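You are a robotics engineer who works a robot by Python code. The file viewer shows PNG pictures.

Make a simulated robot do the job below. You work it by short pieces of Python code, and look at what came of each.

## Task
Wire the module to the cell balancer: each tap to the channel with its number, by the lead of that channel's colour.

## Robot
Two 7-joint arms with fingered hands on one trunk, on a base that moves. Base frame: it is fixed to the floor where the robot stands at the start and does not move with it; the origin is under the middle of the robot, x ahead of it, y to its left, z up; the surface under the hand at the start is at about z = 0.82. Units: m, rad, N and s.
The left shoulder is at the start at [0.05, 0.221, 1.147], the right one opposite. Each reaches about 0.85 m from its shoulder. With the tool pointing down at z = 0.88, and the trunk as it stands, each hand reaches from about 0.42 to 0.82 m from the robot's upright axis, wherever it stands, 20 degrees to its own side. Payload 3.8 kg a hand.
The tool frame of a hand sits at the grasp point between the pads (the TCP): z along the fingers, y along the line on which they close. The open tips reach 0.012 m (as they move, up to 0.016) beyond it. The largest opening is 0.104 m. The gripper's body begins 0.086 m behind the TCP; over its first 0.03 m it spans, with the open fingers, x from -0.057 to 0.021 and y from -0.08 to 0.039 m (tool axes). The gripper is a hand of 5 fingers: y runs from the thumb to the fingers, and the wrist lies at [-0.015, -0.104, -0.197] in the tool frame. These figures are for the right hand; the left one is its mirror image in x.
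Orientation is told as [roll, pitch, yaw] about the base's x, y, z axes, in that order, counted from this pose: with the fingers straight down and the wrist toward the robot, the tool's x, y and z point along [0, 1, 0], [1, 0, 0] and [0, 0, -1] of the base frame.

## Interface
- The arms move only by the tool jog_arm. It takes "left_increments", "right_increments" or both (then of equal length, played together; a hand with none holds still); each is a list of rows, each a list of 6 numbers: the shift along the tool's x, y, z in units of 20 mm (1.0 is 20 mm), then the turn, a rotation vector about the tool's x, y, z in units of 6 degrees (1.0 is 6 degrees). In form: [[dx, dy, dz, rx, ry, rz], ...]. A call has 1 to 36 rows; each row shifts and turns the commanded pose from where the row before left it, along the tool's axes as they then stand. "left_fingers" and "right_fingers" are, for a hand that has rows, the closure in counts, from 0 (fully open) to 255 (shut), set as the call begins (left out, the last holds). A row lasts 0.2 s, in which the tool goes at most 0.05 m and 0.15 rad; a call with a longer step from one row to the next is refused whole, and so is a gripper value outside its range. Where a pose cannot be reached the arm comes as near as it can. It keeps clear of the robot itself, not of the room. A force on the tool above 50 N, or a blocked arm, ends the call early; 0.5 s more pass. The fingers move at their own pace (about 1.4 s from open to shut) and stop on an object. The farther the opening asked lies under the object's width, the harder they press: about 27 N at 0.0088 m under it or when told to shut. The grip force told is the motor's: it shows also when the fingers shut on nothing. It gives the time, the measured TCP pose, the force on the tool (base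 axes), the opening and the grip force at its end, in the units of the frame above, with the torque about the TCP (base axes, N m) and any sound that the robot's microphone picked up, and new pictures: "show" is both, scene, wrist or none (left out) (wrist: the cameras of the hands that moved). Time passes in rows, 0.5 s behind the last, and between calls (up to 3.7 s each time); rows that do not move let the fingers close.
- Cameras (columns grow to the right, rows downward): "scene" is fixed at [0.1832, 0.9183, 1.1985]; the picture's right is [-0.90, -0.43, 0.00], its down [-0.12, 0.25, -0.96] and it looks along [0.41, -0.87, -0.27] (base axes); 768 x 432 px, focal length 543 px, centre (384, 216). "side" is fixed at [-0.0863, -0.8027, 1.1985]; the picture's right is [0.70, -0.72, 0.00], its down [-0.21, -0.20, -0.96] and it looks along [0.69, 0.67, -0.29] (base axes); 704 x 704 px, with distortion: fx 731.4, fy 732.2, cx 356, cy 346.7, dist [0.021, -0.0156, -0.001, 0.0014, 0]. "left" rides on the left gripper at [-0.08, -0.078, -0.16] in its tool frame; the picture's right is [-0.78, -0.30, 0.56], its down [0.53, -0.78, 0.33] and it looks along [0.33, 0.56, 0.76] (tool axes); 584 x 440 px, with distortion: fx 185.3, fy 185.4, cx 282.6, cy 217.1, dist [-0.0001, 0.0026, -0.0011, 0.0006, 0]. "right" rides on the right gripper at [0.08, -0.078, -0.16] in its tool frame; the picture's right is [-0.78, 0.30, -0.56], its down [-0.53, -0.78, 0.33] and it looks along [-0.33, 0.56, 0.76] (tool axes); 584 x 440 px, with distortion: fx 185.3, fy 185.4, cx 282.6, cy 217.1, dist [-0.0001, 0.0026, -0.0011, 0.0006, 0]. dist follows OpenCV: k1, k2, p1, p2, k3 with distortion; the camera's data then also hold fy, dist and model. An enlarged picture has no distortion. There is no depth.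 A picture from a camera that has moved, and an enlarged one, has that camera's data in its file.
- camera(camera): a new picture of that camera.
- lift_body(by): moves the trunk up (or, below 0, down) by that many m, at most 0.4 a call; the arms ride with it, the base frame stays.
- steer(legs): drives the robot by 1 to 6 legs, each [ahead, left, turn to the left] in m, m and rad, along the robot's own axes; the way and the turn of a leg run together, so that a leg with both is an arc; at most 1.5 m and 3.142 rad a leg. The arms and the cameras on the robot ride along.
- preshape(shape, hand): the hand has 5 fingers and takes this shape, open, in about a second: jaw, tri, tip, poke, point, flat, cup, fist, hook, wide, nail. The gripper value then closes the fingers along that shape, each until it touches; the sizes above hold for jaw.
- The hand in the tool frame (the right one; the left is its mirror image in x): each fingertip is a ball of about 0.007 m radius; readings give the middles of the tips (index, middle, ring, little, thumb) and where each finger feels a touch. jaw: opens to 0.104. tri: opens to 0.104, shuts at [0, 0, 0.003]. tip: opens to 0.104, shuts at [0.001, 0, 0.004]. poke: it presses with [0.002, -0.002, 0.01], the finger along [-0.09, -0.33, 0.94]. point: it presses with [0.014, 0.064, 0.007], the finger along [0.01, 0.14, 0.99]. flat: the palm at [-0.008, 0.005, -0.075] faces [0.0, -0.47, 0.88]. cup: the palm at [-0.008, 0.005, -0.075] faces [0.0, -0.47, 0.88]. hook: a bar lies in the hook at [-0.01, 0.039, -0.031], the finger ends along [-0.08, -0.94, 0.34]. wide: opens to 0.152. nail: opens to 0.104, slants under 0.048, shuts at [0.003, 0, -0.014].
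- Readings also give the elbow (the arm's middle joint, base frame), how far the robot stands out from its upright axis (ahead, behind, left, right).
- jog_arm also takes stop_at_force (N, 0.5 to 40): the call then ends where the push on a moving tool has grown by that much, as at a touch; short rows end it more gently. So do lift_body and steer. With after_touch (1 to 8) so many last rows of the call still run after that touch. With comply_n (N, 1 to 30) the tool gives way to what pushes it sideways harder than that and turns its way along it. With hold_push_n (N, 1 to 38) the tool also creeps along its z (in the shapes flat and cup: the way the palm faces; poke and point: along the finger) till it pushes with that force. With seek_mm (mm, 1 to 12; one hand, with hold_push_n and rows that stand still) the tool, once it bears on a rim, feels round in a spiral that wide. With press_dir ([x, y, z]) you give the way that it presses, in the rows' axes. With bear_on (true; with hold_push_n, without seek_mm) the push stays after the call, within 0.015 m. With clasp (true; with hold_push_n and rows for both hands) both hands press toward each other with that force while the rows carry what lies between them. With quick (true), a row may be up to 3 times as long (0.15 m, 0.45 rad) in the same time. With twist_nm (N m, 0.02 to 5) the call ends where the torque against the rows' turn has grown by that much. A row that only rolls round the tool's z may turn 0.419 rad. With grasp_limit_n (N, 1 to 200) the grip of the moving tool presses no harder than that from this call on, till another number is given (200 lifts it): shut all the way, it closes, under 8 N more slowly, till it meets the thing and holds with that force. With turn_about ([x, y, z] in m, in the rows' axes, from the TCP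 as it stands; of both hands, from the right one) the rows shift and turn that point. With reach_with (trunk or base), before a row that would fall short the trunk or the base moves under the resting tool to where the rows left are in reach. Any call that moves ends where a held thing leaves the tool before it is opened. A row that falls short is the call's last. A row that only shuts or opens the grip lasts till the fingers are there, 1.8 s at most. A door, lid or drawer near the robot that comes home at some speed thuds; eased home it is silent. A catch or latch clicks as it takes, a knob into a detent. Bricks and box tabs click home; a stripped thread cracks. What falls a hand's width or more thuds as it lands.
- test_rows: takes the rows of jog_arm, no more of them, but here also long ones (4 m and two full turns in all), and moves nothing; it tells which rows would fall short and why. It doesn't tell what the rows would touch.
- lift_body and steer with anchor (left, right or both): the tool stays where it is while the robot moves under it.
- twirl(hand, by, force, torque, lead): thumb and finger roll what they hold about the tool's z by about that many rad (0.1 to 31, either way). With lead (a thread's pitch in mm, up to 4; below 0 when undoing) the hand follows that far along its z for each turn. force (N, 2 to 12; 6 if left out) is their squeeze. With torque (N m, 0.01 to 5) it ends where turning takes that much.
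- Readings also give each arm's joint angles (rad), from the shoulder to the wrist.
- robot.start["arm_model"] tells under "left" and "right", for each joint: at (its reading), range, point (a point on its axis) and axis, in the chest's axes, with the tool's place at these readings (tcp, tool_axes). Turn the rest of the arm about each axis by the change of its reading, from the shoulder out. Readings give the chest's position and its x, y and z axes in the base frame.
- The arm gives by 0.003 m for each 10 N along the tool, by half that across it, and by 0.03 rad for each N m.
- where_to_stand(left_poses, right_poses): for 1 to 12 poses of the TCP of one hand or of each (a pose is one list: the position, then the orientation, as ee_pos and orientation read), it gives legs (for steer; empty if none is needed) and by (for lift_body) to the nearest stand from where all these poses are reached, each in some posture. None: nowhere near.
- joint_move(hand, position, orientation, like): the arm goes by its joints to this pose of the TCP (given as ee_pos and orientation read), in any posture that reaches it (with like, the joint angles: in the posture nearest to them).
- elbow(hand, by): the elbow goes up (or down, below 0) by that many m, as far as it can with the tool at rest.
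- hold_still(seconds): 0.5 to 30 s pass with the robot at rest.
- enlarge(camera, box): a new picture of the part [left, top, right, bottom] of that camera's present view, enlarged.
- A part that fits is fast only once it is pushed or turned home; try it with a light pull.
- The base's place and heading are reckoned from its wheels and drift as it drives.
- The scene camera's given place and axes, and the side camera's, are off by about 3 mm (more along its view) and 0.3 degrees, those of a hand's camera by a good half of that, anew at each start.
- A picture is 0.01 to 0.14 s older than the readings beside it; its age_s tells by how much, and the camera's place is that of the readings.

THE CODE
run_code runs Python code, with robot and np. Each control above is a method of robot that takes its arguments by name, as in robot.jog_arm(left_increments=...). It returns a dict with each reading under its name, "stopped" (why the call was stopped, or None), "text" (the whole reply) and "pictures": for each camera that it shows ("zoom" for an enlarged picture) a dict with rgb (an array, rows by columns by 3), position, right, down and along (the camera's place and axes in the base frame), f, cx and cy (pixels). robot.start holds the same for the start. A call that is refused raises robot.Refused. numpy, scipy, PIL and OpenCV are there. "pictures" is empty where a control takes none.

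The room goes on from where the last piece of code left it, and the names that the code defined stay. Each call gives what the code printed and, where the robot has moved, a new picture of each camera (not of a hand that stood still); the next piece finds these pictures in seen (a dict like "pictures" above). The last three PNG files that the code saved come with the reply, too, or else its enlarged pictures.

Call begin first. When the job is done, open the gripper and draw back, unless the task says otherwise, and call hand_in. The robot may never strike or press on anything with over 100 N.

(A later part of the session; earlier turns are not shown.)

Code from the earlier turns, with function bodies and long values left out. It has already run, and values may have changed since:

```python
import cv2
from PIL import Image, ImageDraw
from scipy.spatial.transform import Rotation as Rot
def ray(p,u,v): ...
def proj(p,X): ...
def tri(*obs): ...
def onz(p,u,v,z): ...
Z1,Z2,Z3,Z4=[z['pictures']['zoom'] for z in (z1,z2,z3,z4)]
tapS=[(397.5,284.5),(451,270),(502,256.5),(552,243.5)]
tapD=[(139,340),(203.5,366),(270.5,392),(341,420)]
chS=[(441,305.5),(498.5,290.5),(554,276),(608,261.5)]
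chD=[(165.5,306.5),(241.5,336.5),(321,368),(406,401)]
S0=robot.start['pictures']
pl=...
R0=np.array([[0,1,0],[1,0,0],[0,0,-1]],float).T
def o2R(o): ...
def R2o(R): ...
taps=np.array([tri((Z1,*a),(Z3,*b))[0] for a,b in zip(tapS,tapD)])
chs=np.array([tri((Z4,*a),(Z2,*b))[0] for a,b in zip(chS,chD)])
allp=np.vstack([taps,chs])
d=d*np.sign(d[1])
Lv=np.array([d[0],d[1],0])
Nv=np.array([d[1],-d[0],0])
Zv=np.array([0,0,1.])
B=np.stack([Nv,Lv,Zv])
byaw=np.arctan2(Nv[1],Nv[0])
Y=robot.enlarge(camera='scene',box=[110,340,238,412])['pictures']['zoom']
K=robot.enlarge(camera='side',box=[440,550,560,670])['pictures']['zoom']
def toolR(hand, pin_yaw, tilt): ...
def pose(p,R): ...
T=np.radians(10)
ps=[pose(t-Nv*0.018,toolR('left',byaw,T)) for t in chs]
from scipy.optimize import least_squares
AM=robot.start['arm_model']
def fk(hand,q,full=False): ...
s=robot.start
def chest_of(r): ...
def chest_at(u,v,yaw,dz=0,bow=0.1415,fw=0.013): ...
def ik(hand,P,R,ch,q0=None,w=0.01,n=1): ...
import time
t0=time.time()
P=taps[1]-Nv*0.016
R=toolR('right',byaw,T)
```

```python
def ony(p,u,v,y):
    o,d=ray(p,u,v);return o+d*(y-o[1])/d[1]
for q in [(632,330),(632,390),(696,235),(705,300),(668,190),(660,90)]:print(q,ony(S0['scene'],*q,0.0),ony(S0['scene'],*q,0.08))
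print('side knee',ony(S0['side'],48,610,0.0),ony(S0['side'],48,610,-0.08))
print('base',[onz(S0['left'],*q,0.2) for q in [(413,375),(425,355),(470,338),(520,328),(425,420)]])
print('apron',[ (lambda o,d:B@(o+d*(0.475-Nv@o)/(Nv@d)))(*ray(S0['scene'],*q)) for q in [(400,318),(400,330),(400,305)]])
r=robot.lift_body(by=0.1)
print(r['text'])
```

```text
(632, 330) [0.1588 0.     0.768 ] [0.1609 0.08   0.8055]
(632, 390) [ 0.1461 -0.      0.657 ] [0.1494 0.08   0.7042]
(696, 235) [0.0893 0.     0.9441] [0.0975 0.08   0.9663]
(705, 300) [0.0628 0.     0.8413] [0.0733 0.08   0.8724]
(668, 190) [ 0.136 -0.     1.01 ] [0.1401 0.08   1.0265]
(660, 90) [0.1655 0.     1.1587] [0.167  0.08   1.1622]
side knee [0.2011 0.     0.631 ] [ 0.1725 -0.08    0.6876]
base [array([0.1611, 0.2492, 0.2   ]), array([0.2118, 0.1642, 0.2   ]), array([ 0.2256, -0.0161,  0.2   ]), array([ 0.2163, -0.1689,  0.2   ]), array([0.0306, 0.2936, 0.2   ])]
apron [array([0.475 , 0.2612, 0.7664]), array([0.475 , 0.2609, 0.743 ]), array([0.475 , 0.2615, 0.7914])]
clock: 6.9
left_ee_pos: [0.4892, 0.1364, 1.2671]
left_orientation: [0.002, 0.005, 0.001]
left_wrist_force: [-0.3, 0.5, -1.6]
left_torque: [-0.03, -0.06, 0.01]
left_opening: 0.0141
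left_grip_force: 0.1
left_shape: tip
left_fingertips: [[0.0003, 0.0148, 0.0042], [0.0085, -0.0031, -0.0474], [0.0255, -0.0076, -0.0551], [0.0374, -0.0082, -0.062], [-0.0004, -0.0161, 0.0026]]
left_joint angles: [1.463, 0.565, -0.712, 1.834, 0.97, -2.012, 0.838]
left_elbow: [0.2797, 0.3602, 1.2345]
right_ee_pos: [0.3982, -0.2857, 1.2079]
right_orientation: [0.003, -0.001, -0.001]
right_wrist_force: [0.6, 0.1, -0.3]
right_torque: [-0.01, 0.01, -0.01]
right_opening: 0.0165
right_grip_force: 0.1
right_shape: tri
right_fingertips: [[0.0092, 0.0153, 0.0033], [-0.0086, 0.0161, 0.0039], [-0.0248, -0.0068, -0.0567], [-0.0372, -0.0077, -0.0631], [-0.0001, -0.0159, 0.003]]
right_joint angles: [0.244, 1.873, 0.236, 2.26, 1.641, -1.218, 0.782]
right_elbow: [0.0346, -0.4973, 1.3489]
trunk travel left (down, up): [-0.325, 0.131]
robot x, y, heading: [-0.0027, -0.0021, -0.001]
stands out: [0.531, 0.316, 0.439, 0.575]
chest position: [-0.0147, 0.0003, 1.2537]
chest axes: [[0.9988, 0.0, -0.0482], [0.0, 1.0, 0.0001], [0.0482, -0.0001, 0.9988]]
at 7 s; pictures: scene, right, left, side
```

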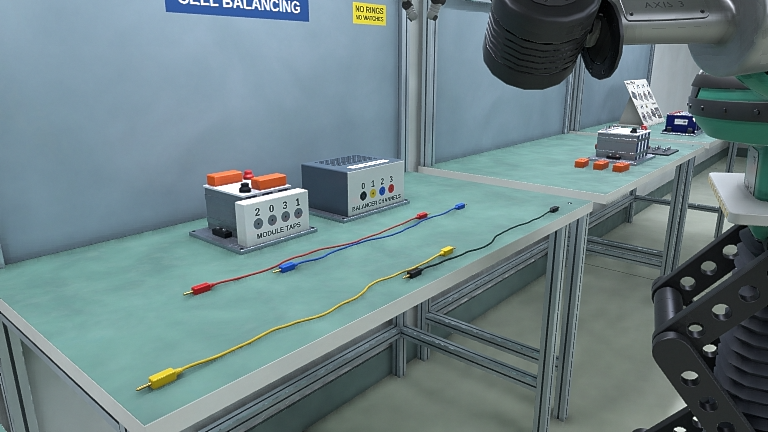

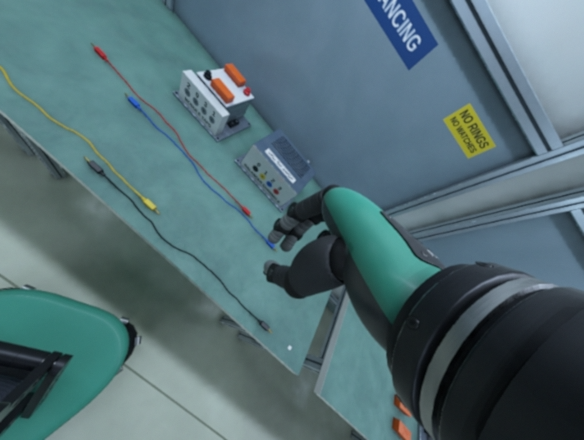

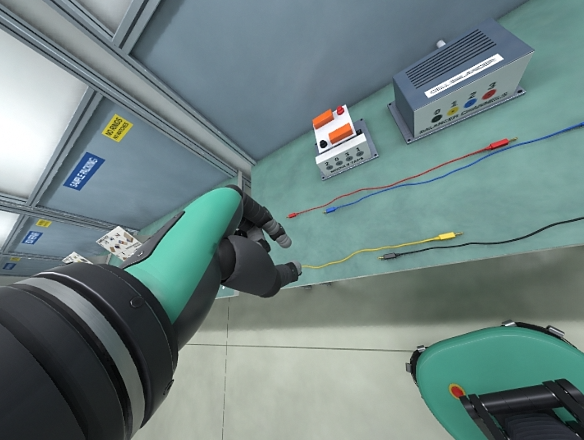

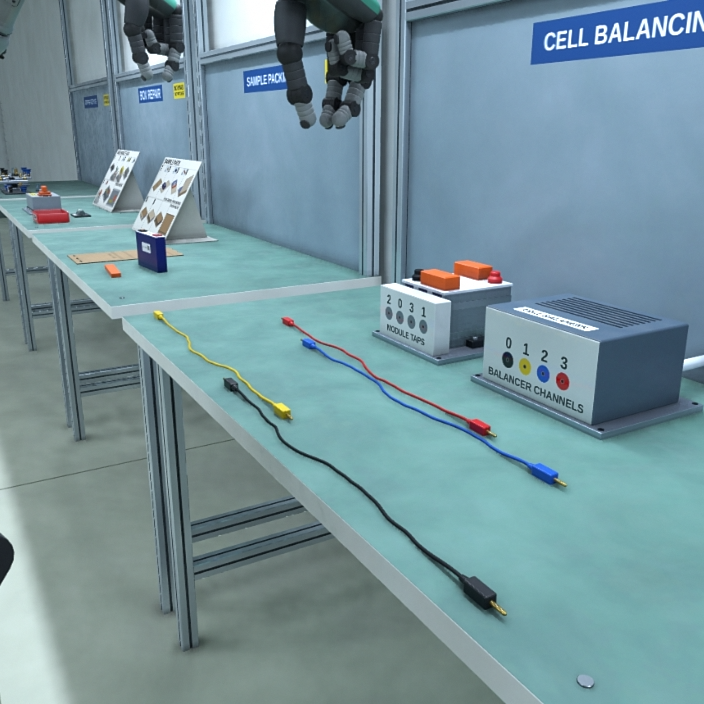

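```python
def stand(u,v,yaw,dz):return chest_at(u,v,yaw,dz,0.1415-0.93*dz,0.013-0.25*dz)
P=taps[2]-Nv*0.016;R=toolR('right',byaw,T)
t0=time.time()
for u in (0.18,):
  for v in (0.25,0.35,0.45):
    for yaw in (0,0.3,0.6):
      for dz in (0,0.1):
        print(u,v,yaw,dz,*ik('right',P,R,stand(u,v,yaw,dz),q0=[1.3,0.2,-0.8,1.0,0.2,-1.7,2.0],n=2))
print(time.time()-t0)
```

```text
0.18 0.25 0 0 [ 1.5609 -0.2489 -1.5707  0.4644  0.8825 -1.7726  2.3213] 0.0 0.15 [0.5049 0.1294 1.1056]
0.18 0.25 0 0.1 [ 1.2261 -0.3733 -0.9357  0.1919  0.1152 -1.4886  2.2478] 0.0173 0.03 [0.4576 0.1575 1.1662]
0.18 0.25 0.3 0 [ 1.7767  0.3701 -1.9424  1.1668  1.3293 -1.7806  2.7045] 0.0 0.23 [0.5886 0.0613 1.1547]
0.18 0.25 0.3 0.1 [ 1.2572  0.2059 -1.47    0.76    0.7792 -1.7452  2.5148] 0.0 0.26 [0.5427 0.0983 1.1503]
0.18 0.25 0.6 0 [ 0.7797 -0.2305  0.3747  1.5538 -1.1774 -1.9307  1.5075] 0.0 0.08 [0.4756 0.2523 0.9332]
0.18 0.25 0.6 0.1 [ 0.626  -0.1239  0.32    1.2678 -0.9637 -1.8046  1.7998] 0.0 0.2 [0.4631 0.2082 1.0223]
0.18 0.35 0 0 [ 1.5905  0.1719 -1.6276  0.9694  0.9549 -1.8044  2.4041] 0.0 0.2 [0.5227 0.108  1.11  ]
0.18 0.35 0 0.1 [ 1.2533 -0.1655 -1.281   0.2958  0.487  -1.5195  2.1914] 0.0001 0.24 [0.4753 0.2049 1.1573]
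0.18 0.35 0.3 0 [ 1.7659  0.6905 -1.8872  1.4197  1.1935 -1.7811  2.655 ] 0.0 0.23 [0.5761 0.0691 1.151 ]
0.18 0.35 0.3 0.1 [ 0.6932 -0.0491  0.0097  1.1066 -0.7238 -1.7664  1.8111] 0.0 0.24 [0.4577 0.2191 1.0354]
0.18 0.35 0.6 0 [ 0.716  -0.1779  0.5438  1.736  -1.1547 -1.8271  1.2912] 0.0 0.18 [0.4751 0.3283 0.9173]
0.18 0.35 0.6 0.1 [ 0.5105 -0.0792  0.4804  1.479  -0.9533 -1.7227  1.5895] 0.0 0.28 [0.4493 0.2777 1.0009]
0.18 0.45 0 0 [ 1.5784  0.4475 -1.6006  1.1622  0.9078 -1.7624  2.3313] 0.0 0.24 [0.5058 0.1292 1.1095]
0.18 0.45 0 0.1 [ 1.1715  0.2203 -1.2371  0.7503  0.4717 -1.6002  2.1713] 0.0 0.41 [0.4742 0.1923 1.1336]
0.18 0.45 0.3 0 [ 0.7595 -0.1171  0.328   1.5471 -0.9769 -1.8066  1.3034] 0.0 0.2 [0.471  0.3343 0.926 ]
0.18 0.45 0.3 0.1 [ 0.6037  0.0062  0.2213  1.2608 -0.775  -1.6666  1.5979] 0.0 0.34 [0.4447 0.2917 1.0179]
0.18 0.45 0.6 0 [ 0.7321 -0.1171  0.7712  1.8131 -1.11   -1.688   1.0828] 0.0 0.28 [0.4893 0.4102 0.916 ]
0.18 0.45 0.6 0.1 [ 0.4646 -0.0223  0.6797  1.5732 -0.9077 -1.61    1.397 ] 0.0 0.38 [0.4494 0.3518 0.9926]
5.86562180519104
at 7 s; pictures: none, as the robot has not moved
```

```python
def W(u,v,z):return Nv*u+Lv*v+Zv*z
qL=[0.6,0.0,0.2,1.2,0.8,-1.7,-1.7]
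for st in [(0.18,-0.2,-0.4,0.1),(0.18,-0.25,-0.3,0.1),(0.08,-0.2,-0.4,0.1)]:
    print(st);ch=stand(*st)
    for nm,P,yw in [('red',W(0.717,-0.116,0.832),-np.pi/2),('blue',W(0.6925,-0.255,0.832),-np.pi/2),('yel',W(0.516,0.06,0.832),-np.pi/2),('blk',W(0.49,-0.392,0.832),-np.pi/2),('ch0',chs[0]-Nv*0.016,0),('ch3',chs[3]-Nv*0.016,0)]:
        print(' ',nm,*ik('left',P,toolR('left',byaw+yw,T),ch,q0=r['left_joint angles'],n=3))
```

```text
(0.18, -0.2, -0.4, 0.1)
  red [ 0.313   1.1073 -0.7669  1.9514  0.3625 -0.9698  1.4009] 0.0 0.56 [0.4446 0.2019 1.1126]
  blue [ 0.4855  0.6806 -0.8938  1.8426  0.1696 -1.2584  1.4008] 0.0 0.67 [0.4658 0.0993 1.0398]
  yel [ 0.5054  1.8997 -1.724   2.3999 -0.5734 -0.683   2.4434] 0.0 0.11 [0.3721 0.2692 1.3086]
  blk [ 0.098   0.0528 -0.9453  1.8727 -0.5214 -1.546   1.3427] 0.0 0.45 [ 0.3177 -0.0273  0.959 ]
  ch0 [ 0.5807 -0.0442  0.2568  1.3122 -0.8445 -1.7221  1.647 ] 0.0 0.29 [ 0.4487 -0.0794  1.0135]
  ch3 [ 0.7163 -0.0921  0.0412  1.0704 -0.7751 -1.8132  1.895 ] 0.0 0.19 [ 0.469  -0.1099  1.0406]
(0.18, -0.25, -0.3, 0.1)
  red [ 0.3179  1.0902 -0.736   1.8994  0.4403 -0.8954  1.2376] 0.0 0.61 [0.4046 0.1735 1.1095]
  blue [ 0.5144  0.7301 -0.9335  1.8535  0.2294 -1.1826  1.3432] 0.0 0.66 [0.4394 0.0866 1.0501]
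  yel [ 0.7109  1.9326 -1.814   2.3005 -0.5423 -0.4632  2.331 ] 0.0 0.21 [0.3052 0.2393 1.3067]
  blk [ 0.0039  0.1162 -0.9239  1.9832 -0.5176 -1.4843  1.2378] 0.0 0.52 [ 0.2795 -0.0384  0.9574]
  ch0 [ 0.611  -0.003   0.1946  1.2496 -0.774  -1.6822  1.6227] 0.0 0.32 [ 0.4455 -0.0956  1.0191]
  ch3 [ 0.7242 -0.0574 -0.0427  1.0561 -0.6944 -1.7849  1.8639] 0.0 0.22 [ 0.4627 -0.1248  1.0417]
(0.08, -0.2, -0.4, 0.1)
  red [ 0.579   0.9495 -0.8358  1.5652  0.5493 -0.8796  1.1247] 0.0 0.95 [0.3824 0.1562 1.0988]
  blue [ 0.6693  0.5908 -0.8702  1.4803  0.3102 -1.0954  1.2163] 0.0 0.91 [0.3987 0.0616 1.0543]
  yel [ 0.5966  1.8015 -1.5198  2.1951 -0.1217 -0.5048  2.1174] 0.0 0.32 [0.2879 0.2682 1.284 ]
  blk [ 0.4828  0.2385 -1.0276  1.7235 -0.1247 -1.499   1.4832] 0.0 0.51 [ 0.334  -0.0191  0.9943]
  ch0 [ 1.1123  0.1126  0.314   0.3896 -0.8928 -1.4419  1.8931] 0.0 0.35 [ 0.4534 -0.0723  1.1349]
  ch3 [ 1.2234  0.0115  0.0419  0.1917 -0.6902 -1.4353  2.1083] 0.0131 0.16 [ 0.4521 -0.1122  1.1654]
at 7 s; pictures: none, as the robot has not moved
```

```python
CAM={'scene':S0['scene'],'side':S0['side']}
def zoom(cam,X,w=None,p=None):
    p=p or CAM[cam];H,Wd=p['rgb'].shape[:2];w=w or Wd/6;h=w*H/Wd
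    u,v=proj(p,X)[0];l=int(round(np.clip(u-w/2,0,Wd-w)));t=int(round(np.clip(v-h/2,0,H-h)))
    return robot.enlarge(camera=cam,box=[l,t,min(Wd,l+int(round(w))),min(H,t+int(round(h)))])['pictures']['zoom']
def crop(p,X,n=240,k=1):
    # cut-out of n px round X, scaled by k, with its own camera data
    u,v=proj(p,X)[0];l=u-n/2;t=v-n/2
    M=np.array([[k,0,-l*k],[0,k,-t*k]],float)
    q=dict(p);q['rgb']=cv2.warpAffine(np.ascontiguousarray(p['rgb']),M,(int(n*k),int(n*k)),flags=cv2.INTER_CUBIC)
    q['f']=p['f']*k;q['cx']=(p['cx']-l)*k;q['cy']=(p['cy']-t)*k
    if 'fy' in p:q['fy']=p['fy']*k
    return q
def sheet(ps,ncol,name,ims=None):
    # lays pictures in a grid and shifts their camera data to the sheet's pixels
    h=max(p['rgb'].shape[0] for p in ps);w=max(p['rgb'].shape[1] for p in ps);nr=-(-len(ps)//ncol)
    im=np.zeros((h*nr,w*ncol,3),np.uint8);out=[]
    for i,p in enumerate(ps):
        a=p['rgb'] if ims is None else ims[i];y=(i//ncol)*h;x=(i%ncol)*w;im[y:y+a.shape[0],x:x+a.shape[1]]=a
        q=dict(p);q['cx']=p['cx']+x;q['cy']=p['cy']+y;out.append(q)
    Image.fromarray(im).save(name);return out
P0={k:tri((S0['scene'],*a),(S0['side'],*b))[0] for k,(a,b) in pl.items()}
ZZ={k:{c:zoom(c,P0[k]) for c in CAM} for k in P0}
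shR=sheet([crop(ZZ[k][c],P0[k],n=(120 if c=='scene' else 300),k=(2.5 if c=='scene' else 1)) for c in CAM for k in('redR','blueR','yelR','blkR')],4,'R.png')
shL=sheet([crop(ZZ[k][c],P0[k],n=(300 if c=='scene' else 150),k=(1 if c=='scene' else 2)) for c in CAM for k in('redL','blueL','yelL','blkL')],4,'L.png')
```

```text
at 7 s; pictures: R.png, L.png
```

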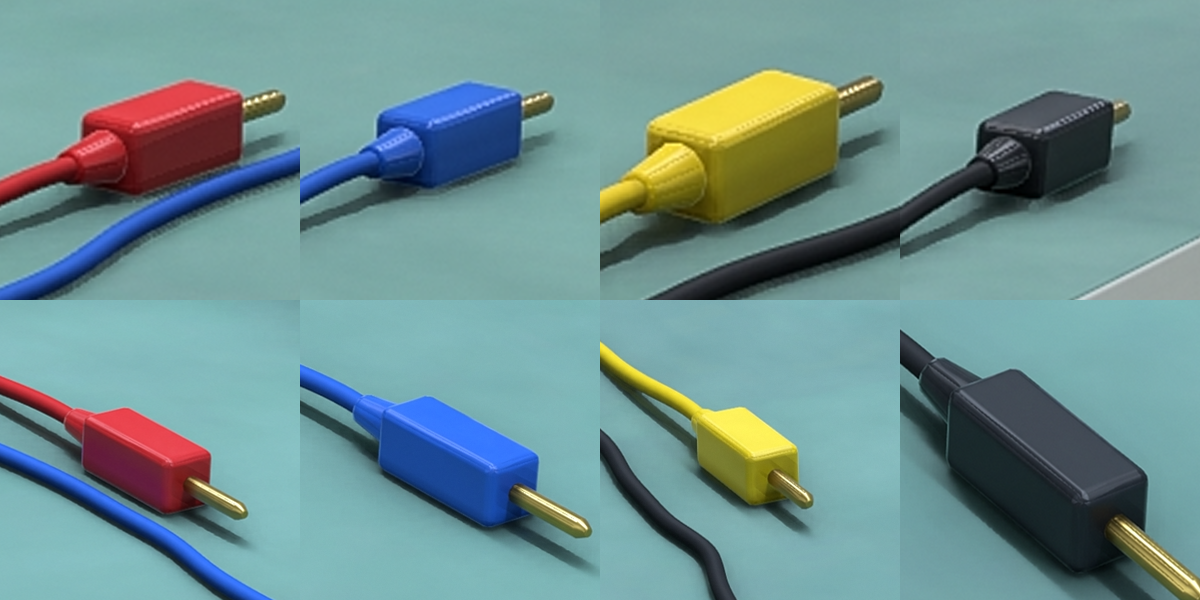

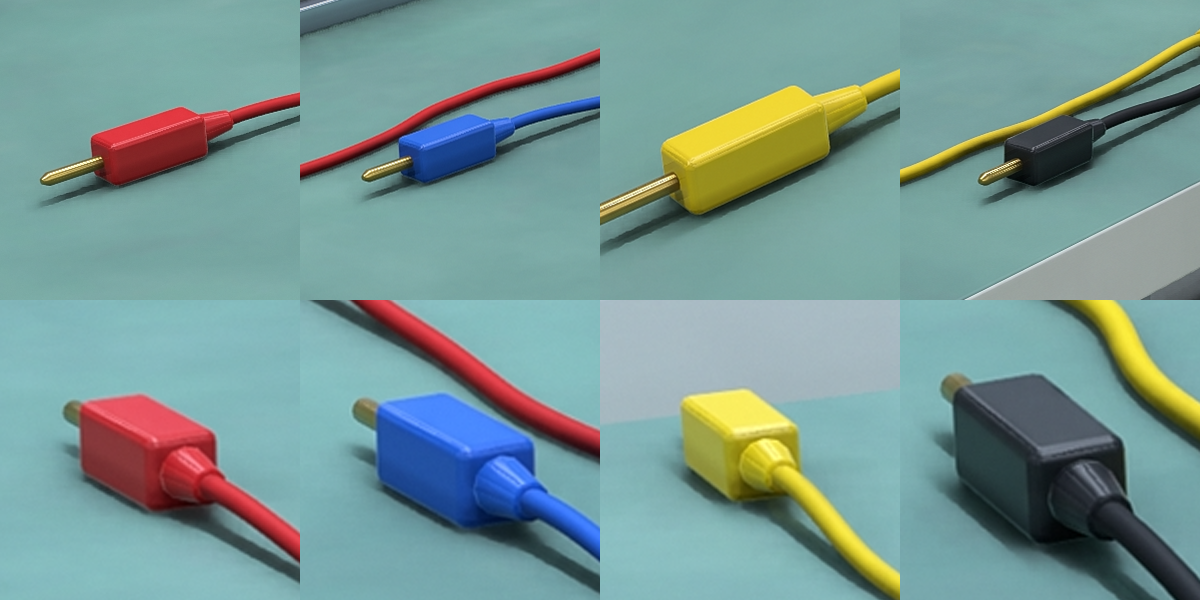

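```python
def adj(p,x):
    q=dict(p);Rr=Rot.from_rotvec(x[3:6]).as_matrix();q['position']=np.array(p['position'])+x[:3]
    for k in('right','down','along'):q[k]=Rr@np.array(p[k])
    return q
# observations: (scene pic, uv, side pic, uv, group)
OB=[(Z1,a,Z3,b,'s') for a,b in zip(tapS,tapD)]+[(Z4,a,Z2,b,'s') for a,b in zip(chS,chD)]
tipsR=[((282,98),(247,514)),((550,99),(590,532)),((879,86),(811,502))]
for i,(a,b) in enumerate(tipsR):OB.append((shR[i],a,shR[4+i],b,'p'))
relR=[((70,169),(71,419)),((372,160),(362,408)),((645,193),(699,413)),((985,173),(931,372))]
for i,(a,b) in enumerate(relR):OB.append((shR[i],a,shR[4+i],b,'p'))
relL=[((230,119),(210,486)),((512,125),(527,504)),((862,97),(780,475)),((1103,126),(1111,517))]
for i,(a,b) in enumerate(relL):OB.append((shL[i],a,shL[4+i],b,'p'))
X0=np.array([tri((o[0],*o[1]),(o[2],*o[3]))[0] for o in OB])
def res(x):
    X=x[14:].reshape(-1,3);e=[]
    for o,P in zip(OB,X):
        for p,uv,xx in((o[0],o[1],x[:6]),(o[2],o[3],x[6:12])):
            oo,d=ray(adj(p,xx),*uv);w=P-oo;e+=list((w-d*(w@d))/0.0004)
        e.append((P[2]-(x[12] if o[4]=='s' else x[13]))/0.0002)
    e+=list(x[:3]/0.003)+list(x[3:6]/0.005)+list(x[6:9]/0.003)+list(x[9:12]/0.005)
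    return np.array(e)
o=least_squares(res,np.r_[np.zeros(12),0.874,0.826,X0.ravel()]);ADJ={'scene':o.x[:6],'side':o.x[6:12]}
print(o.x[:14],np.abs(o.fun).max());print(o.x[14:].reshape(-1,3)@B.T)
XB=o.x[14:].reshape(-1,3)
```

```text
[ 0.0003 -0.0001 -0.      0.0004 -0.001  -0.0021 -0.0003  0.0001  0.     -0.0003 -0.0042  0.0035  0.8765  0.8281] 2.088279368264306
[[ 0.8298  0.2902  0.8765]
 [ 0.83    0.2542  0.8765]
 [ 0.8302  0.2185  0.8765]
 [ 0.83    0.1821  0.8765]
 [ 0.8305 -0.0293  0.8765]
 [ 0.8307 -0.0653  0.8765]
 [ 0.8306 -0.1012  0.8765]
 [ 0.8306 -0.1373  0.8765]
 [ 0.7117 -0.1499  0.8281]
 [ 0.6908 -0.2893  0.8281]
 [ 0.5139  0.0289  0.828 ]
 [ 0.7118 -0.0912  0.8281]
 [ 0.6902 -0.2311  0.8282]
 [ 0.5127  0.0873  0.8283]
 [ 0.4876 -0.3662  0.8281]
 [ 0.7211  0.467   0.8281]
 [ 0.6882  0.3077  0.8281]
 [ 0.5119  0.6456  0.8281]
 [ 0.4906  0.1722  0.8281]]
at 7 s; pictures: none, as the robot has not moved
```

```python
def A(p):
    # corrected camera data for a picture of a fixed camera
    for c in CAM:
        if np.allclose(p['position'],CAM[c]['position'],atol=1e-6):return adj(p,ADJ[c])
    return p
SOCK={'t2':XB[0],'t0':XB[1],'t3':XB[2],'t1':XB[3],'c0':XB[4],'c1':XB[5],'c2':XB[6],'c3':XB[7]}
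PL,PW,PH,PIN,REL=0.030,0.013,0.014,0.018,0.011
def plug_lines(c,a,up=Zv):
    a=a/np.linalg.norm(a);s=np.cross(up,a);s/=np.linalg.norm(s);up=np.cross(a,s);L=[]
    def V(i,j,k):return c+a*i*PL/2+s*j*PW/2+up*k*PH/2
    for j in(-1,1):
        for k in(-1,1):L.append((V(-1,j,k),V(1,j,k)))
    for i in(-1,1):
        for j in(-1,1):L.append((V(i,j,-1),V(i,j,1)));L.append((V(i,-1,j),V(i,1,j)))
    L.append((c+a*PL/2,c+a*(PL/2+PIN)));L.append((c-a*PL/2,c-a*(PL/2+REL)))
    return L
def draw(p,lines=(),balls=(),col=(255,255,255),im=None):
    im=np.ascontiguousarray(p['rgb']).copy() if im is None else im
    for a,b in lines:
        q=(proj(p,np.array([a,b]))*16).round().astype(int);cv2.line(im,tuple(map(int,q[0])),tuple(map(int,q[1])),col,1,cv2.LINE_AA,4)
    for c,rad in balls:
        q=(proj(p,c)[0]*16).round().astype(int);rr=rad*p['f']/((c-p['position'])@p['along'])
        cv2.circle(im,tuple(map(int,q)),int(rr*16),(255,0,255),1,cv2.LINE_AA,4)
    return im
PC={}
for k,i in zip(('redR','blueR','yelR','blkR'),range(11,15)):PC[k]=(XB[i]-Lv*(REL+PL/2),-Lv)
for k,i in zip(('redL','blueL','yelL','blkL'),range(15,19)):PC[k]=(XB[i]+Lv*(REL+PL/2),Lv)
ks=('redR','blueR','yelR','blkR')
ps=[crop(A(ZZ[k][c]),PC[k][0],n=(120 if c=='scene' else 300),k=(2.5 if c=='scene' else 1)) for c in CAM for k in ks]
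sheet(ps,4,'R.png',[draw(p,plug_lines(*PC[k])) for p,k in zip(ps,ks*2)])
last=r
def drive(u,v,yaw,**kw):
    global last
    x,y,h=last['robot x, y, heading'];t=W(u,v,0)[:2]-[x,y];dh=byaw+yaw-h
    # turn first, then go straight
    h2=h+dh;c,s=np.cos(h2),np.sin(h2)
    legs=([[0,0,float(dh)]] if abs(dh)>0.01 else [])+[[float(c*t[0]+s*t[1]),float(-s*t[0]+c*t[1]),0]]
    last=robot.steer(legs=legs,**kw);x,y,h=last['robot x, y, heading']
    print('stand',B@[x,y,0],round(h-byaw,3),last['stopped']);return last
drive(0.16,-0.23,-0.35);print(last['text'])
```

```text
stand [ 0.16 -0.23  0.  ] -0.347 None
clock: 11.1
left_ee_pos: [0.5696, -0.4358, 1.2704]
left_orientation: [0.0, 0.002, -0.623]
left_wrist_force: [-0.1, 0.4, 0.7]
left_torque: [-0.02, -0.06, 0.01]
left_opening: 0.0141
left_grip_force: 0.1
left_shape: tip
left_fingertips: [[0.0003, 0.0148, 0.0042], [0.0085, -0.0031, -0.0474], [0.0255, -0.0076, -0.0551], [0.0374, -0.0082, -0.062], [-0.0004, -0.0161, 0.0026]]
left_joint angles: [1.464, 0.565, -0.712, 1.834, 0.972, -2.012, 0.838]
left_elbow: [0.5343, -0.1355, 1.2346]
right_ee_pos: [0.2505, -0.7262, 1.2103]
right_orientation: [0.002, -0.003, -0.621]
right_wrist_force: [-0.6, 0.2, 0.6]
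right_torque: [-0.02, 0.04, 0.0]
right_opening: 0.0165
right_grip_force: 0.1
right_shape: tri
right_fingertips: [[0.0092, 0.0153, 0.0033], [-0.0086, 0.0161, 0.0039], [-0.0248, -0.0068, -0.0567], [-0.0372, -0.0077, -0.0631], [-0.0001, -0.0159, 0.003]]
right_joint angles: [0.244, 1.874, 0.237, 2.26, 1.642, -1.22, 0.782]
right_elbow: [-0.1688, -0.689, 1.3489]
trunk travel left (down, up): [-0.324, 0.132]
robot x, y, heading: [0.0914, -0.2649, -0.623]
stands out: [0.527, 0.324, 0.44, 0.573]
chest position: [0.0806, -0.2535, 1.2539]
chest axes: [[0.811, -0.5832, -0.046], [0.5838, 0.8119, -0.0012], [0.038, -0.0258, 0.9989]]
at 11 s; pictures: scene, right, left, side, R.png
```

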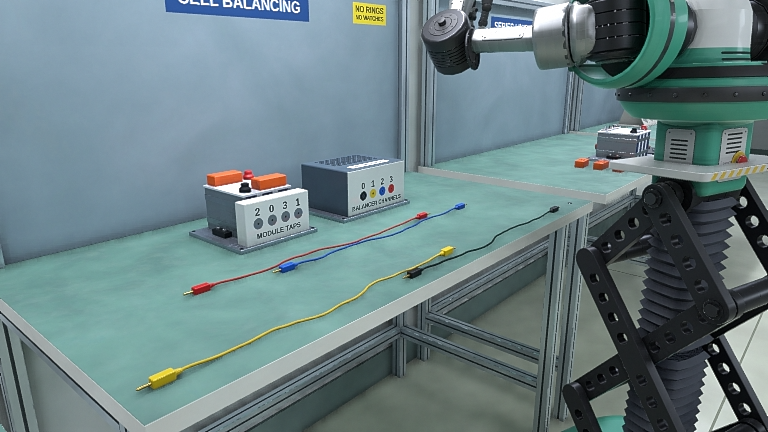

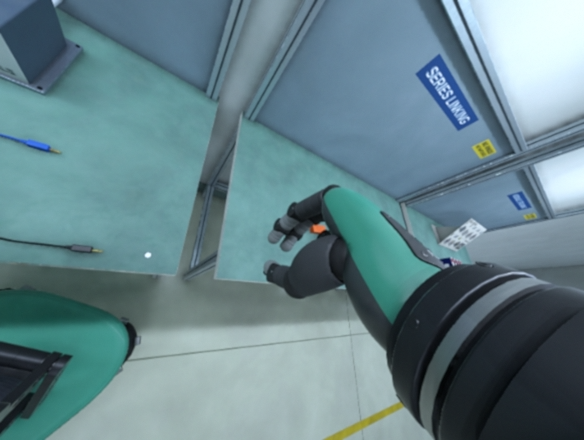

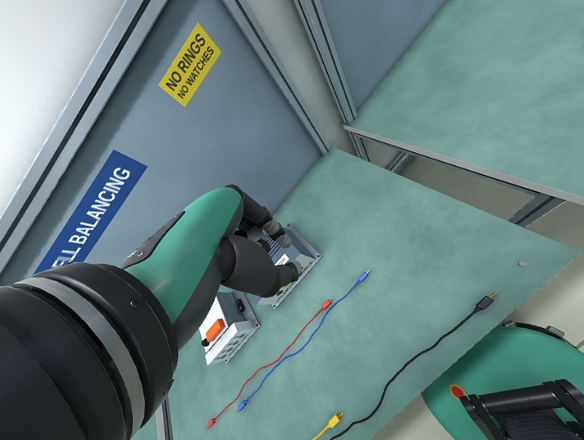

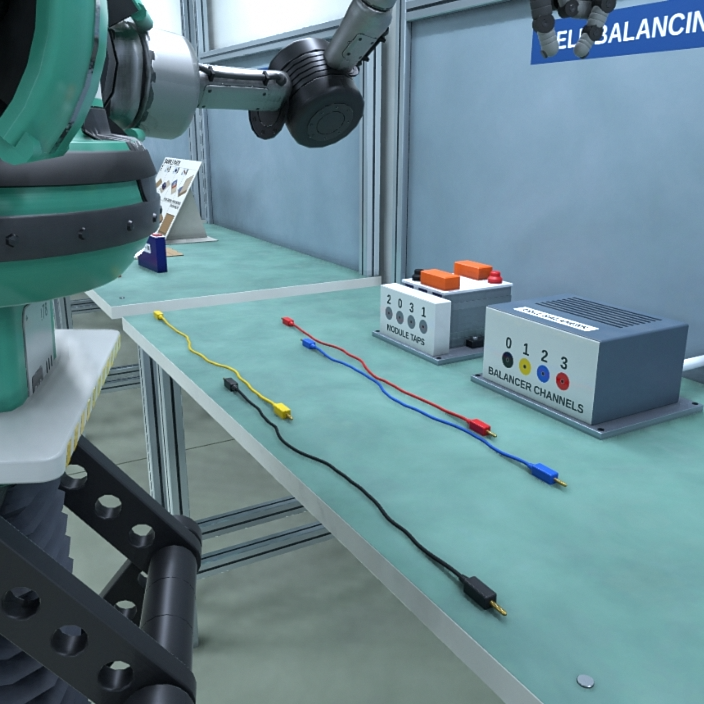

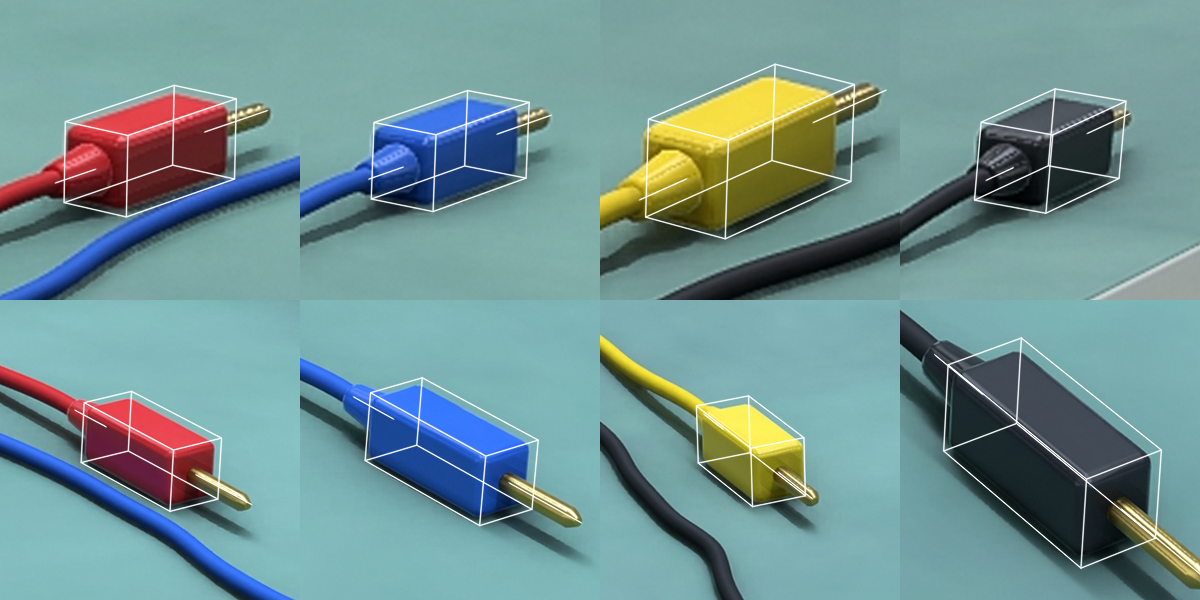

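```python
PW=PH=0.012
def cur(h):return np.array(last[h+'_ee_pos']),o2R(last[h+'_orientation'])
def rows_to(P0,Ra,P1,Rb,step=0.03,rstep=0.1,nmin=1):
    rv=Rot.from_matrix(Ra.T@Rb).as_rotvec();n=int(max(nmin,np.ceil(np.linalg.norm(P1-P0)/step),np.ceil(np.linalg.norm(rv)/rstep)))
    rows=[];R=Ra
    for i in range(n):
        rows.append([float(x) for x in np.r_[R.T@(P1-P0)/n/0.02,rv/n/np.radians(6)]]);R=R@Rot.from_rotvec(rv/n).as_matrix()
    return rows
def path(h,wps,**kw):
    P,R=cur(h);rows=[]
    for P1,R1 in wps:
        R1=R if R1 is None else R1;rows+=rows_to(P,R,np.array(P1),R1,**kw);P,R=np.array(P1),R1
    return rows
def brief(h):
    r=last;print(h,'uvz',B@np.array(r[h+'_ee_pos']),'rpy',r[h+'_orientation'],'F',(B@np.array(r.get(h+'_mean force',r[h+'_wrist_force']))).round(1),'open',r[h+'_opening'],'grip',r[h+'_grip_force'],'stop',r['stopped'])
def jog(h,rows,fingers=None,quiet=False,**kw):
    global last
    for i in range(0,len(rows),36):
        k={h+'_increments':rows[i:i+36]}
        if fingers is not None:k[h+'_fingers']=int(fingers)
        last=robot.jog_arm(**k,**kw)
        if last['stopped']:break
    if not quiet:brief(h)
    return last
def go(h,wps,step=0.03,rstep=0.1,**kw):return jog(h,path(h,wps,step=step,rstep=rstep),**kw)
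def test(h,wps):print(robot.test_rows(**{h+'_increments':path(h,wps,step=0.05,rstep=0.15)[:36]})['text'])
ZR=[[0.]*6]
last=robot.preshape(shape='tri',hand='left')
T=np.radians(7)
c,a=PC['redR'];Rp=toolR('left',np.arctan2(a[1],a[0]),T)
wps=[(c+Zv*0.2,Rp),(c+Zv*0.06,Rp)]
test('left',wps)
```

```text
every row is in reach
left fingertips at the last pose, as now bent (base frame): [[0.702, -0.327, 0.886], [0.708, -0.312, 0.885], [0.654, -0.273, 0.942], [0.657, -0.261, 0.946], [0.596, -0.29, 0.887]]
at 12 s; pictures: scene, left, side
```

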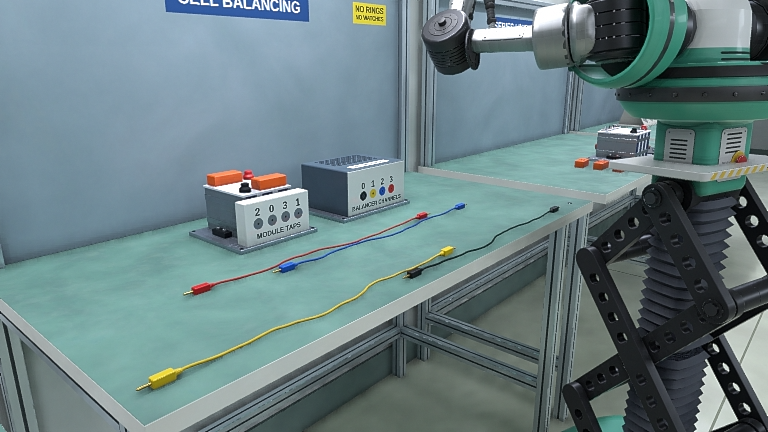

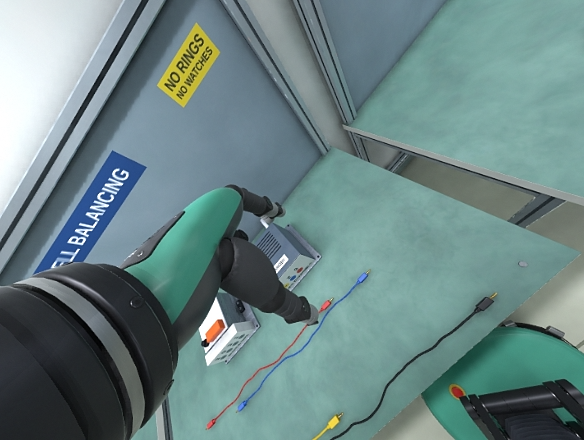

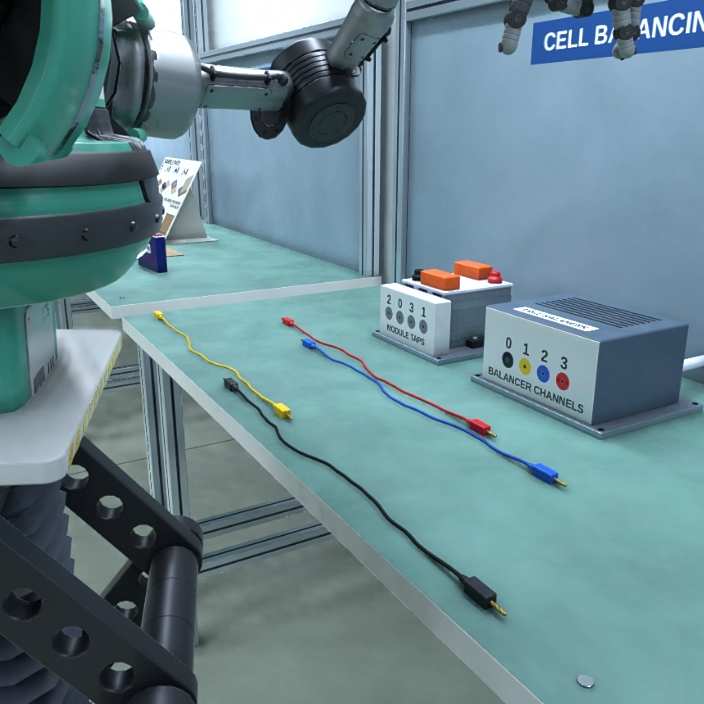

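```python
go('left',[(c+Zv*0.2,Rp),(c+Zv*0.04,Rp)],fingers=205)
go('left',[(c+Zv*0.04,Rp)]);jog('left',ZR*2)
OFF=np.zeros(3)   # world (fixed cameras) minus robot readings
def tips(h,off=None):
    P,R=cur(h);t=np.array(last[h+'_fingertips'])[[0,1,4]];return P+t@R.T+(OFF if off is None else off)
def wzoom(h,X,w=98):
    p=robot.camera(camera=h)['pictures'][h];return zoom(h,X,w,p)
def look(h,X,plug=None,name='v.png',size=0.09,px=420,wrist=True,balls=True,extra=()):
    # X and plug in the frame of the fixed cameras
    ps=[];ims=[]
    for cam in CAM:
        p=A(zoom(cam,X));n=size*p['f']/((X-p['position'])@p['along']);p=crop(p,X,n,px/n);ps.append(p)
        ims.append(draw(p,(plug_lines(*plug) if plug else [])+list(extra),[(t,0.007) for t in tips(h)] if balls else []))
    if wrist:
        p=dict(wzoom(h,X-OFF,w=130));p['position']=p['position']+OFF;n=size*p['f']/((X-p['position'])@p['along']);p=crop(p,X,n,px/n);ps.append(p)
        ims.append(draw(p,(plug_lines(*plug) if plug else [])+list(extra),[(t,0.007) for t in tips(h)] if balls else []))
    return sheet(ps,3,name,ims)
V=look('left',c+Zv*0.025,PC['redR'])
print(last['left_fingertips'],last['left_joint angles'],last['left_elbow'])
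```

```text
left uvz [ 0.7118 -0.1146  0.8678] rpy [-0.119, 0.003, -0.277] F [1.  0.2 0.2] open 0.0195 grip 0.1 stop None
left uvz [ 0.712  -0.119   0.8685] rpy [-0.128, -0.004, -0.279] F [ 0.3  0.7 -0.3] open 0.0195 grip 0.0 stop None
left uvz [ 0.7118 -0.1192  0.8685] rpy [-0.128, -0.004, -0.279] F [-0.2  0.2 -0.5] open 0.0195 grip 0.0 stop None
[[-0.0078, 0.0174, 0.0036], [0.0092, 0.0164, 0.0035], [0.0255, -0.0076, -0.0551], [0.0362, -0.0081, -0.0618], [0.0, -0.0184, 0.0033]] [0.644, 1.189, -1.037, 1.953, 0.503, -0.984, 1.367] [0.4655, 0.0633, 1.1489]
at 19 s; pictures: scene, left, side, v.png
```

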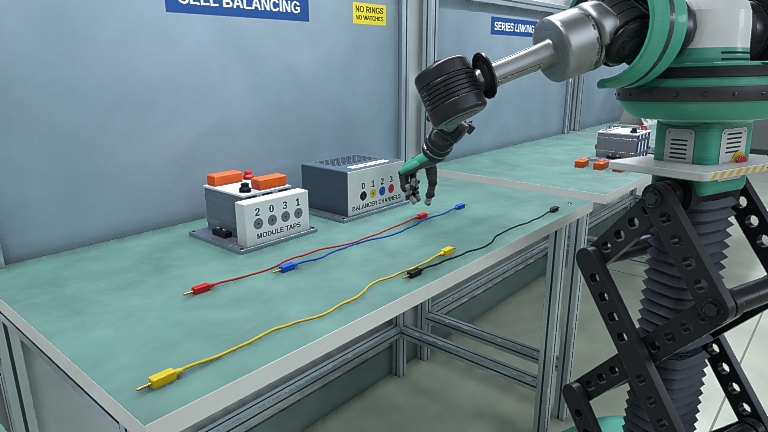

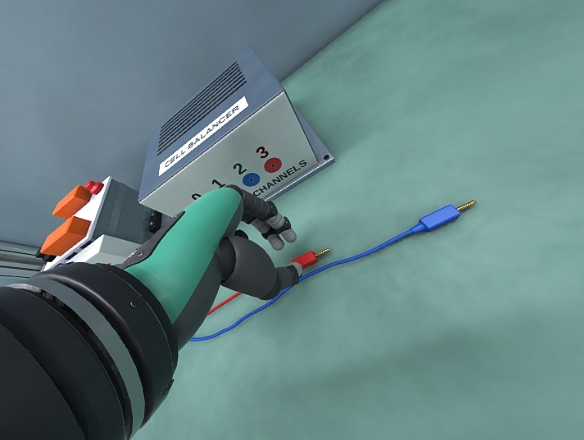

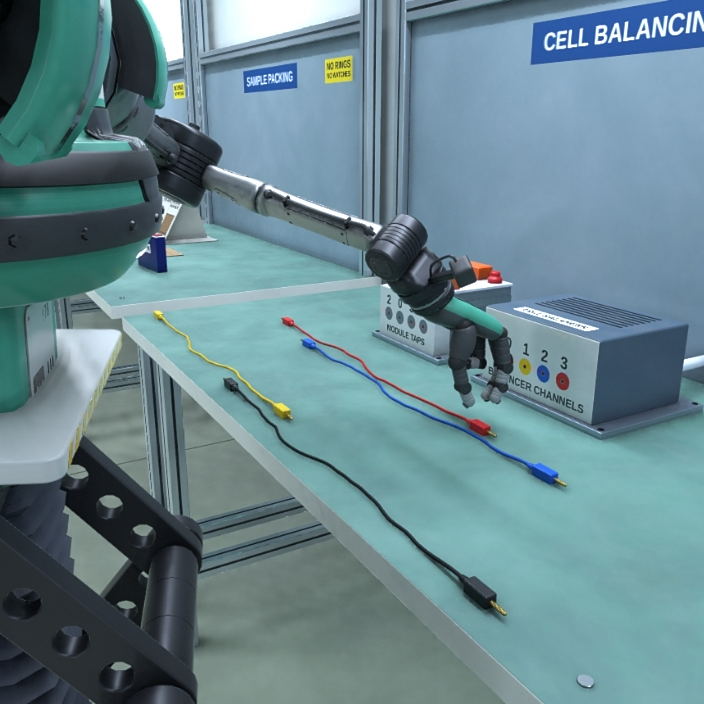

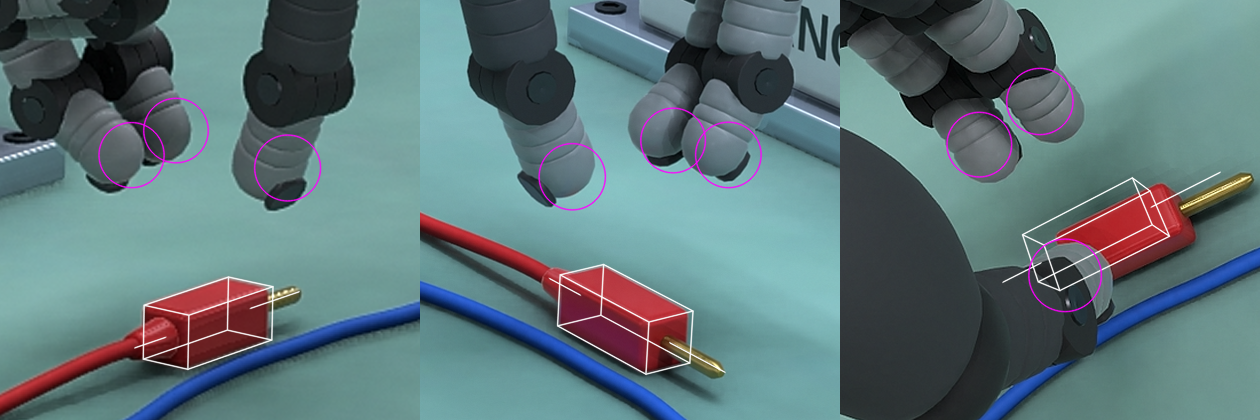

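```python
t=tips('left',np.zeros(3))
ds=[]
for i,(a_,b_) in enumerate([((160,130),(715,147)),((107,155),(661,131)),((266,168),(561,167))]):
    X,e=tri((V[0],*a_),(V[1],*b_));ds.append(X-t[i]);print(B@(X-t[i]),e)
OFF=np.mean(ds,0)
print('plug by wrist',B@(onz(V[2],1251,179,0.8281-OFF[2])),B@XB[8])
V=look('left',c+Zv*0.025,PC['redR'])
```

```text
[0.0005 0.0047 0.0005] [0.0004, 0.0004]
[0.0018 0.0059 0.0003] [0.0005, 0.0005]
[0.0015 0.0054 0.0004] [0.0003, 0.0003]
plug by wrist [ 0.7072 -0.1557  0.8277] [ 0.7117 -0.1499  0.8281]
at 19 s; pictures: v.png
```

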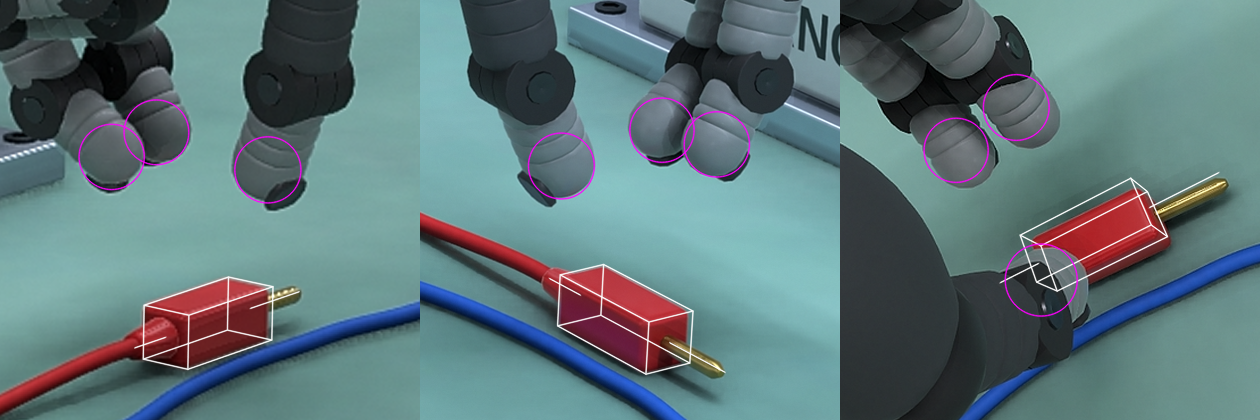

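```python
for q in [(600,371),(620,381),(640,393),(660,405),(560,348),(520,330)]:print(B@(onz(V[1],*q,0.8241)-c))
for q in [(250,365),(290,346),(330,332),(210,383)]:print(B@(onz(V[0],*q,0.8241)-c))
```

```text
[-0.0164 -0.0125 -0.004 ]
[-0.016  -0.0187 -0.004 ]
[-0.0163 -0.0256 -0.004 ]
[-0.0166 -0.0325 -0.004 ]
[-0.0161  0.0014 -0.004 ]
[-0.0175  0.0135 -0.004 ]
[-0.0183  0.0093 -0.004 ]
[-0.016 -0.008 -0.004]
[-0.0161 -0.0226 -0.004 ]
[-0.0201  0.0258 -0.004 ]
at 19 s; pictures: none, as the robot has not moved
```

```python
def settle(h,P,R,n=3,tol=0.0006,**kw):
    for i in range(n):
        p,r_=cur(h)
        if np.linalg.norm(p-P)<tol and np.linalg.norm(Rot.from_matrix(r_.T@R).as_rotvec())<0.006:break
        jog(h,path(h,[(P,R)],step=0.01,rstep=0.05)+ZR*2,quiet=True,**kw)
    brief(h)
c,a=PC['blueR'];G=c-a*0.0025-OFF
go('left',[(G+Zv*0.03,Rp)],step=0.02)
settle('left',G+Zv*0.014,Rp)
V=look('left',c+Zv*0.012,PC['blueR'])
```

```text
left uvz [ 0.6891 -0.26    0.8584] rpy [-0.119, 0.001, -0.267] F [-0.  -0.7  0.7] open 0.0195 grip 0.0 stop None
left uvz [ 0.6891 -0.2617  0.8429] rpy [-0.128, -0.005, -0.269] F [ 0.2  0.3 -0.2] open 0.0195 grip 0.0 stop None
at 23 s; pictures: scene, left, side, v.png
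```

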